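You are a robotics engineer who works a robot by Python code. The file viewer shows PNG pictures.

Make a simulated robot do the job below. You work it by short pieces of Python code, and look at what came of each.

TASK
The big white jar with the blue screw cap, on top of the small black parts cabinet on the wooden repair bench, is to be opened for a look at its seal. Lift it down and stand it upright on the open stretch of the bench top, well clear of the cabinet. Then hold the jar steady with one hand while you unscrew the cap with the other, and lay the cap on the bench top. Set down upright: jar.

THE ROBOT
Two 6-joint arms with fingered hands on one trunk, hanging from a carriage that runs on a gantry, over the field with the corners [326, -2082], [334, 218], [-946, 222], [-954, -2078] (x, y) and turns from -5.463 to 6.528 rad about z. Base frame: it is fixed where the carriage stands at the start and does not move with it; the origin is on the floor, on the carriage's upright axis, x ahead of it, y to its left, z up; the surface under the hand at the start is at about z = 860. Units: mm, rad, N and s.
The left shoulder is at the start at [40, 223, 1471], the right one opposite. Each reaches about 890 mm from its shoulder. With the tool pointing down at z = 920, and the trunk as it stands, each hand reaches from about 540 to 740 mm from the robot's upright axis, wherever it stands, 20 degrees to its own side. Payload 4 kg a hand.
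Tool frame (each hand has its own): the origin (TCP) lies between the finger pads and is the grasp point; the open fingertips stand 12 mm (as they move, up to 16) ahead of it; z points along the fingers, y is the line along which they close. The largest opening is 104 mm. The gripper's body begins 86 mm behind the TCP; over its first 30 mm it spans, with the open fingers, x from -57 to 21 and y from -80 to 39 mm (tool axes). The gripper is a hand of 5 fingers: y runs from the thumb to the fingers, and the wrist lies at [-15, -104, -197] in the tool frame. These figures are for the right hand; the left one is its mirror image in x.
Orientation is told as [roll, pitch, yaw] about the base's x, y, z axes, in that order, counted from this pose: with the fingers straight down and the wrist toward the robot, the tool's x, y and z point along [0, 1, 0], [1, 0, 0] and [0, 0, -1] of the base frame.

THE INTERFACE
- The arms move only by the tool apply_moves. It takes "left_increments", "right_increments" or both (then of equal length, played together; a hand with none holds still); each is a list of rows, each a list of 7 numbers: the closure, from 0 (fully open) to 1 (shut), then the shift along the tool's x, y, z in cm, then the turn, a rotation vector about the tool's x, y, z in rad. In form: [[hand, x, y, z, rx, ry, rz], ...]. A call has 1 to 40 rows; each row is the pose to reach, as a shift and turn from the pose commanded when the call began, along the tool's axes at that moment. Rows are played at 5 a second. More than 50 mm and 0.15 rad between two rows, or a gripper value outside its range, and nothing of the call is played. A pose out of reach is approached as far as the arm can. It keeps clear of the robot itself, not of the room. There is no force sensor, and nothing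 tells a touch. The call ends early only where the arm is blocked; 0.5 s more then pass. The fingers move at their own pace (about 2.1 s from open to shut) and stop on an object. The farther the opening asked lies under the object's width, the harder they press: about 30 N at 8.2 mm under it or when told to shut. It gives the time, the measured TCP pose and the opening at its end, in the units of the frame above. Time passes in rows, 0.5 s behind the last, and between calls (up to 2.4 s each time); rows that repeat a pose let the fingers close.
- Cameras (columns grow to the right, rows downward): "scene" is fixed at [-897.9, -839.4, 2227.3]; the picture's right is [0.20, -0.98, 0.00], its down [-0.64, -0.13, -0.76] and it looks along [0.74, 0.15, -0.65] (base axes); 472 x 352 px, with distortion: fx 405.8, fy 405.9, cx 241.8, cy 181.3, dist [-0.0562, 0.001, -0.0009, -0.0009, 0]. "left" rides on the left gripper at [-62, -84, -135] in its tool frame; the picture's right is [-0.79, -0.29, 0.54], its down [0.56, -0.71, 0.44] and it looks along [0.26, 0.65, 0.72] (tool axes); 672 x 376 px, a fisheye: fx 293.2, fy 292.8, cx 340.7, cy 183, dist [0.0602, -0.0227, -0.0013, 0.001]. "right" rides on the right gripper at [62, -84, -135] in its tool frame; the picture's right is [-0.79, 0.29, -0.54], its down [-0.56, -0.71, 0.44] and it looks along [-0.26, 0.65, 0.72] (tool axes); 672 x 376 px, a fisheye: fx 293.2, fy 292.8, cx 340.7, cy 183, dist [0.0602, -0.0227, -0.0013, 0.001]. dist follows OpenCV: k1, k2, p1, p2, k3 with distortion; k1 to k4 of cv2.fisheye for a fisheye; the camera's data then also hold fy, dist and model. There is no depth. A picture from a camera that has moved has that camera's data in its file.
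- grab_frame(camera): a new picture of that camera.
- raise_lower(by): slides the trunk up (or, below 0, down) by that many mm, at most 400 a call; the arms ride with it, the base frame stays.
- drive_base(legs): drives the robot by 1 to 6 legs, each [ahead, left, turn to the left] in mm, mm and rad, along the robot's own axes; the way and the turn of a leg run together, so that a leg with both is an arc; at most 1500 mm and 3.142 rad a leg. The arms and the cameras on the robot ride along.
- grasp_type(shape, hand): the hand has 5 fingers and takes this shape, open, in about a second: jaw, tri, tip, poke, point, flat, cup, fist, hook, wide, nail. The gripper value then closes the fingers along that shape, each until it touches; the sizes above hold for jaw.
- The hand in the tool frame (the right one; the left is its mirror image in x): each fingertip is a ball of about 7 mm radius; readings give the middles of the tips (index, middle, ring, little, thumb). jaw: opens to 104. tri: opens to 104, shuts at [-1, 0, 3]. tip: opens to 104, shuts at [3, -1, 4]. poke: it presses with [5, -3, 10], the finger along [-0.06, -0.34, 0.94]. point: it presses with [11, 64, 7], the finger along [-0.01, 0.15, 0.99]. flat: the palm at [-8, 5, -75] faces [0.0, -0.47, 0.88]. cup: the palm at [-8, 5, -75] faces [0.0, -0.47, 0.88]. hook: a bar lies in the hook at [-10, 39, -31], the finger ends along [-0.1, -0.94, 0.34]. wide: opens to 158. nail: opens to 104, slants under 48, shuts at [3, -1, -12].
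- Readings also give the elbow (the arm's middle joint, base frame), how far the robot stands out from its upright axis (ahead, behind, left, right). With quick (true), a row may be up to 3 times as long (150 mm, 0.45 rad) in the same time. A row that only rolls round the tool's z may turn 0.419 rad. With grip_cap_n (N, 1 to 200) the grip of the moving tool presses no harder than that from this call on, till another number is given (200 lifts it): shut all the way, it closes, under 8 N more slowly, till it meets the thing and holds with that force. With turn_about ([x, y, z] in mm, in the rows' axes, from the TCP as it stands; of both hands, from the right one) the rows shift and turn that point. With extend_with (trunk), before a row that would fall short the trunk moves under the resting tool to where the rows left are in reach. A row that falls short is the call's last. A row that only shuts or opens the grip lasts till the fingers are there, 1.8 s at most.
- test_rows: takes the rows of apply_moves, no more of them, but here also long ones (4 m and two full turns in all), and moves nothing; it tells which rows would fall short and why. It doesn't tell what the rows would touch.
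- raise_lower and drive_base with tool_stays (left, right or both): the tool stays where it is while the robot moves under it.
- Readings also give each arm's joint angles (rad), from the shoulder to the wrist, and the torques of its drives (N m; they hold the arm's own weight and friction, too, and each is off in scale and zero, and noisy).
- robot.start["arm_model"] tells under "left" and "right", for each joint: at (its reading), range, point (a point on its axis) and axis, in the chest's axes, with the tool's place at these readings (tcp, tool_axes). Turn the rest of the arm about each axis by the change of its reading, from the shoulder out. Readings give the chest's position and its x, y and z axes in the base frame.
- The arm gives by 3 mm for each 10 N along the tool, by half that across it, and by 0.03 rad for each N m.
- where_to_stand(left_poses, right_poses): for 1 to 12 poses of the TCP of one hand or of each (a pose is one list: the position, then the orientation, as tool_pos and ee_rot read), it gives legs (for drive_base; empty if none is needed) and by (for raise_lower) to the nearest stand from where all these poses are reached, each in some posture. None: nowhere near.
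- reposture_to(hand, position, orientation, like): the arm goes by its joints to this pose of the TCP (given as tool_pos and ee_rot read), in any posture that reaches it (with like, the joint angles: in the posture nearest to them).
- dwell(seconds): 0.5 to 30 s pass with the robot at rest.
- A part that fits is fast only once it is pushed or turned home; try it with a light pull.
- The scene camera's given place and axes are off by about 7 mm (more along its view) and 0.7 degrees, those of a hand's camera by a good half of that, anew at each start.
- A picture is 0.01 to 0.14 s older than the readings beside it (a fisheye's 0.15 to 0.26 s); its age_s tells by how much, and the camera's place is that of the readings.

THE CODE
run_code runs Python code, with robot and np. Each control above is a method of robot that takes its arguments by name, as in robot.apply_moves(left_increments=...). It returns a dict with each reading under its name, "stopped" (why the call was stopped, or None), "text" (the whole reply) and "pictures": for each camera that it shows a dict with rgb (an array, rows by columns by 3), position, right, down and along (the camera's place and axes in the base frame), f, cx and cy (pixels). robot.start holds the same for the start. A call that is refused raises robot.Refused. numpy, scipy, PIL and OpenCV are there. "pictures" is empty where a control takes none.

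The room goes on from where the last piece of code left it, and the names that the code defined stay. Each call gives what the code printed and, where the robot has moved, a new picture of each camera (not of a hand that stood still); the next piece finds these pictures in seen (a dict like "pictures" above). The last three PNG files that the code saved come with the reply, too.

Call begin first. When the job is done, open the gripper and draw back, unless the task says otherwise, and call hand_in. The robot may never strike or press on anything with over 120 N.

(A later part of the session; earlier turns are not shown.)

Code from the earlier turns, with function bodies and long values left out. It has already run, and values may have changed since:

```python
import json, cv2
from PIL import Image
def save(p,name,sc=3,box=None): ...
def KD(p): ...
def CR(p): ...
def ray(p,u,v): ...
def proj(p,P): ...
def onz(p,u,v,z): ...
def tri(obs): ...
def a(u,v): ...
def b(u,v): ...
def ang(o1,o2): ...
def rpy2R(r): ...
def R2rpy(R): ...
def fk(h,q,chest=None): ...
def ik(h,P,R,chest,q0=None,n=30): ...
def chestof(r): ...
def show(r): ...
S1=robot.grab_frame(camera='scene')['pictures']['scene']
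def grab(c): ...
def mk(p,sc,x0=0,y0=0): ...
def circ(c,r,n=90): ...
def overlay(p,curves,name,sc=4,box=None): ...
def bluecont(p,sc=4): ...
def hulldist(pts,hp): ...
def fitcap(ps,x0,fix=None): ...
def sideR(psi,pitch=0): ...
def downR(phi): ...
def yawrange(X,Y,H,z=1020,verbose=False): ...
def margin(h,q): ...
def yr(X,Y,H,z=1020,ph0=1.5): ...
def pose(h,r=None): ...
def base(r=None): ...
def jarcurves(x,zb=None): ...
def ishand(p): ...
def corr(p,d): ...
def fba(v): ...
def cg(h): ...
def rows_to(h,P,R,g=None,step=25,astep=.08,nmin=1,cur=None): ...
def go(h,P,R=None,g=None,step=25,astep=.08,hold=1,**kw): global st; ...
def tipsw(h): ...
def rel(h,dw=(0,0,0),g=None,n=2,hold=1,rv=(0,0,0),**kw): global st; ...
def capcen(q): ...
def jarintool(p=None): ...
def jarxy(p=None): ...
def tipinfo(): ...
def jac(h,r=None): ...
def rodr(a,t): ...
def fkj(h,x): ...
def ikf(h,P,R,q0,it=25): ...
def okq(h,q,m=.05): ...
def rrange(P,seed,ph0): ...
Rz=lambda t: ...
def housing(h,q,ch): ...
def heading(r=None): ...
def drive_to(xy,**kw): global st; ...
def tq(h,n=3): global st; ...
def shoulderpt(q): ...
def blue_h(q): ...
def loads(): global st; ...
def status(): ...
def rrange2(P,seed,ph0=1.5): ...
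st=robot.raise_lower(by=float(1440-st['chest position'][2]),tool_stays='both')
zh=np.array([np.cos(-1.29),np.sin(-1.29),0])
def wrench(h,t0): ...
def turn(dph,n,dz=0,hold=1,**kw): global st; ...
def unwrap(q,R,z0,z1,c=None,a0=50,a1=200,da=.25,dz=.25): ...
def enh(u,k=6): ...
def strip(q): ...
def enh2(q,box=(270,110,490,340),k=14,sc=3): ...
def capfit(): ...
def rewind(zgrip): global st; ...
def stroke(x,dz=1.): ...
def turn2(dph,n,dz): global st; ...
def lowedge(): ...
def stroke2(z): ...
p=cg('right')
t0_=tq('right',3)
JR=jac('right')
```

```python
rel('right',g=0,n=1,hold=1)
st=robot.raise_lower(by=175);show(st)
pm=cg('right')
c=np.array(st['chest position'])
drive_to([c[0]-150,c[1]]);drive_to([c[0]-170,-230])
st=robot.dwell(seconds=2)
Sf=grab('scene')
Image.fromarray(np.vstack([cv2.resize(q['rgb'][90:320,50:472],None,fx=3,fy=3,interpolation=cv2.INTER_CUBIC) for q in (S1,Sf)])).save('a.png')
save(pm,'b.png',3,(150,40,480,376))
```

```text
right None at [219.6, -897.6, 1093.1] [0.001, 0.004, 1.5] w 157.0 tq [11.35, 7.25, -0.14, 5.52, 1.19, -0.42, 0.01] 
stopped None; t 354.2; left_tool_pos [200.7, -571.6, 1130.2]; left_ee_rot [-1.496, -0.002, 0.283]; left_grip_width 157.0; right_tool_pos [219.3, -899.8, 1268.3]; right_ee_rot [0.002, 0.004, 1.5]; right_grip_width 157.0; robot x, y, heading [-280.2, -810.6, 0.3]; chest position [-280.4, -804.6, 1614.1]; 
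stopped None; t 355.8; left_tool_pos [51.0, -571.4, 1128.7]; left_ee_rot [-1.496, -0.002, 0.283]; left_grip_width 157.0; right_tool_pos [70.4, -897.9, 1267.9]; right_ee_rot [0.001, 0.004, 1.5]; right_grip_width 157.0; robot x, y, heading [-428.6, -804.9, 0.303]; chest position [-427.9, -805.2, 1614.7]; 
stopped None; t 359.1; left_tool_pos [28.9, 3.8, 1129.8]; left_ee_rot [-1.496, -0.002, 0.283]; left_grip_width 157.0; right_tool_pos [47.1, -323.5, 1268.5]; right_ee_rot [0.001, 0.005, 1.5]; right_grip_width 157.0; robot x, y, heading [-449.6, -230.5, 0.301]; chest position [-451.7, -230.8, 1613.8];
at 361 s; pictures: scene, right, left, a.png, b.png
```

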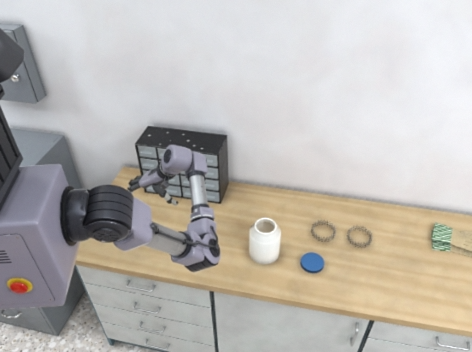

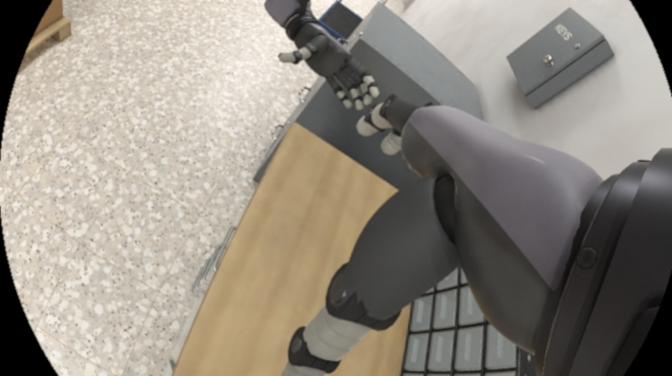

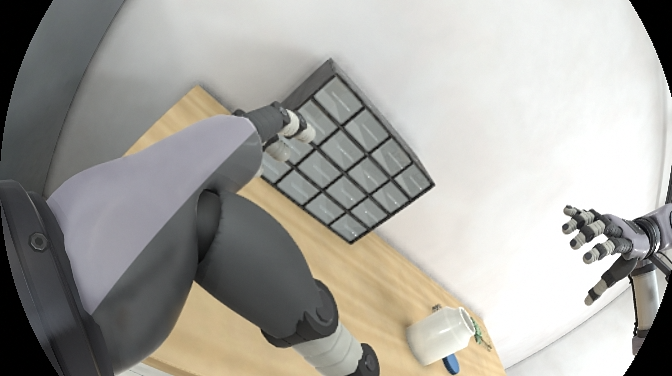

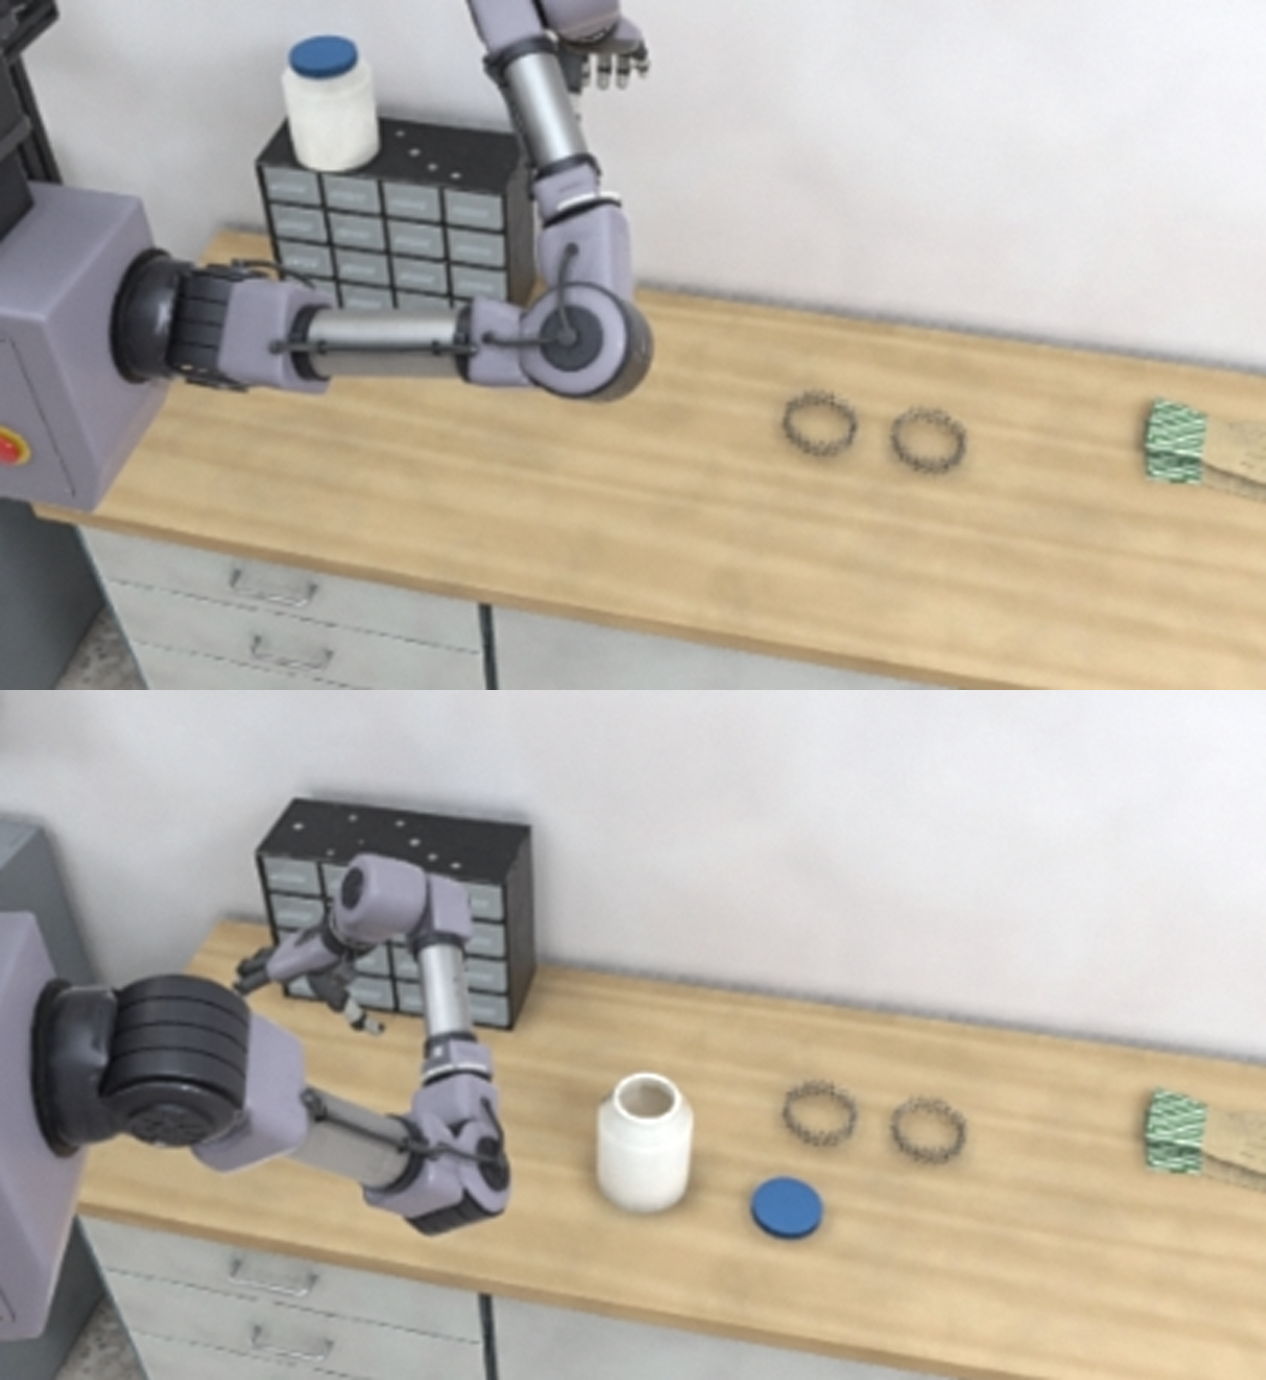

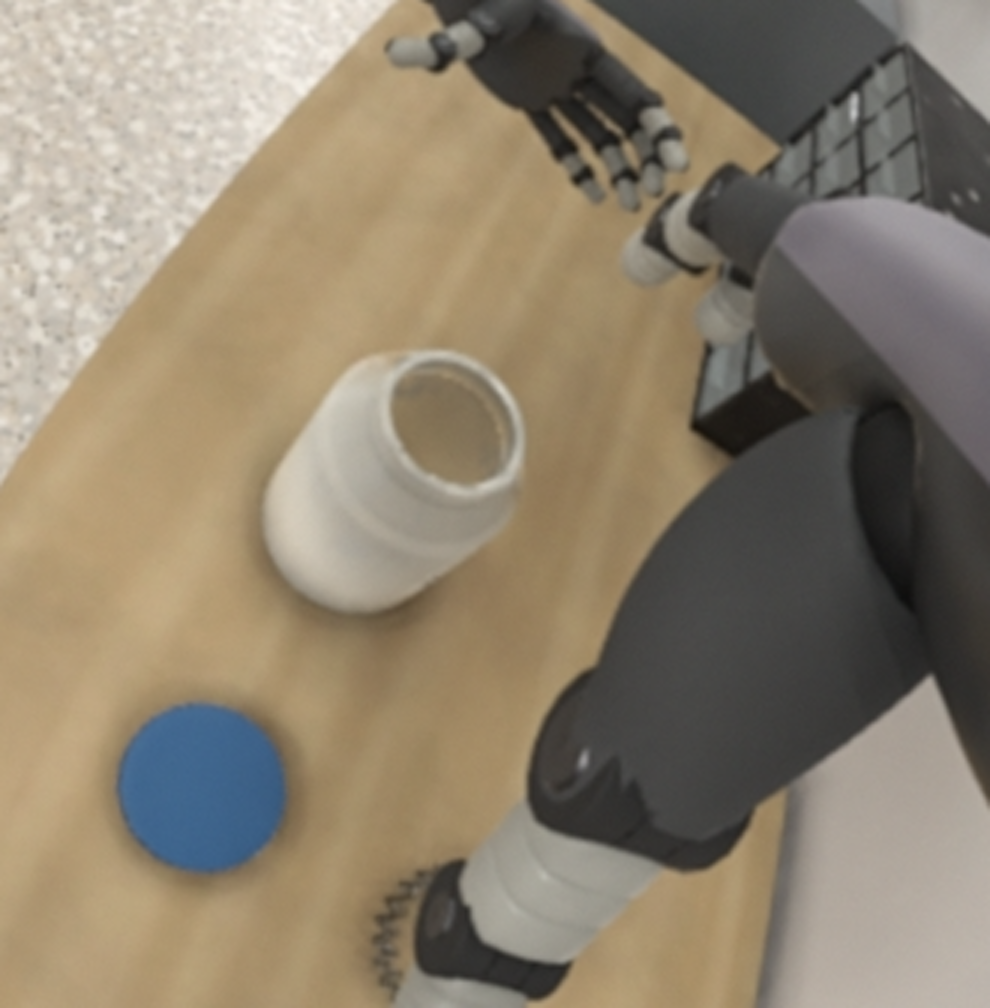

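Request:
hand_in()

```text
Handed in.
```

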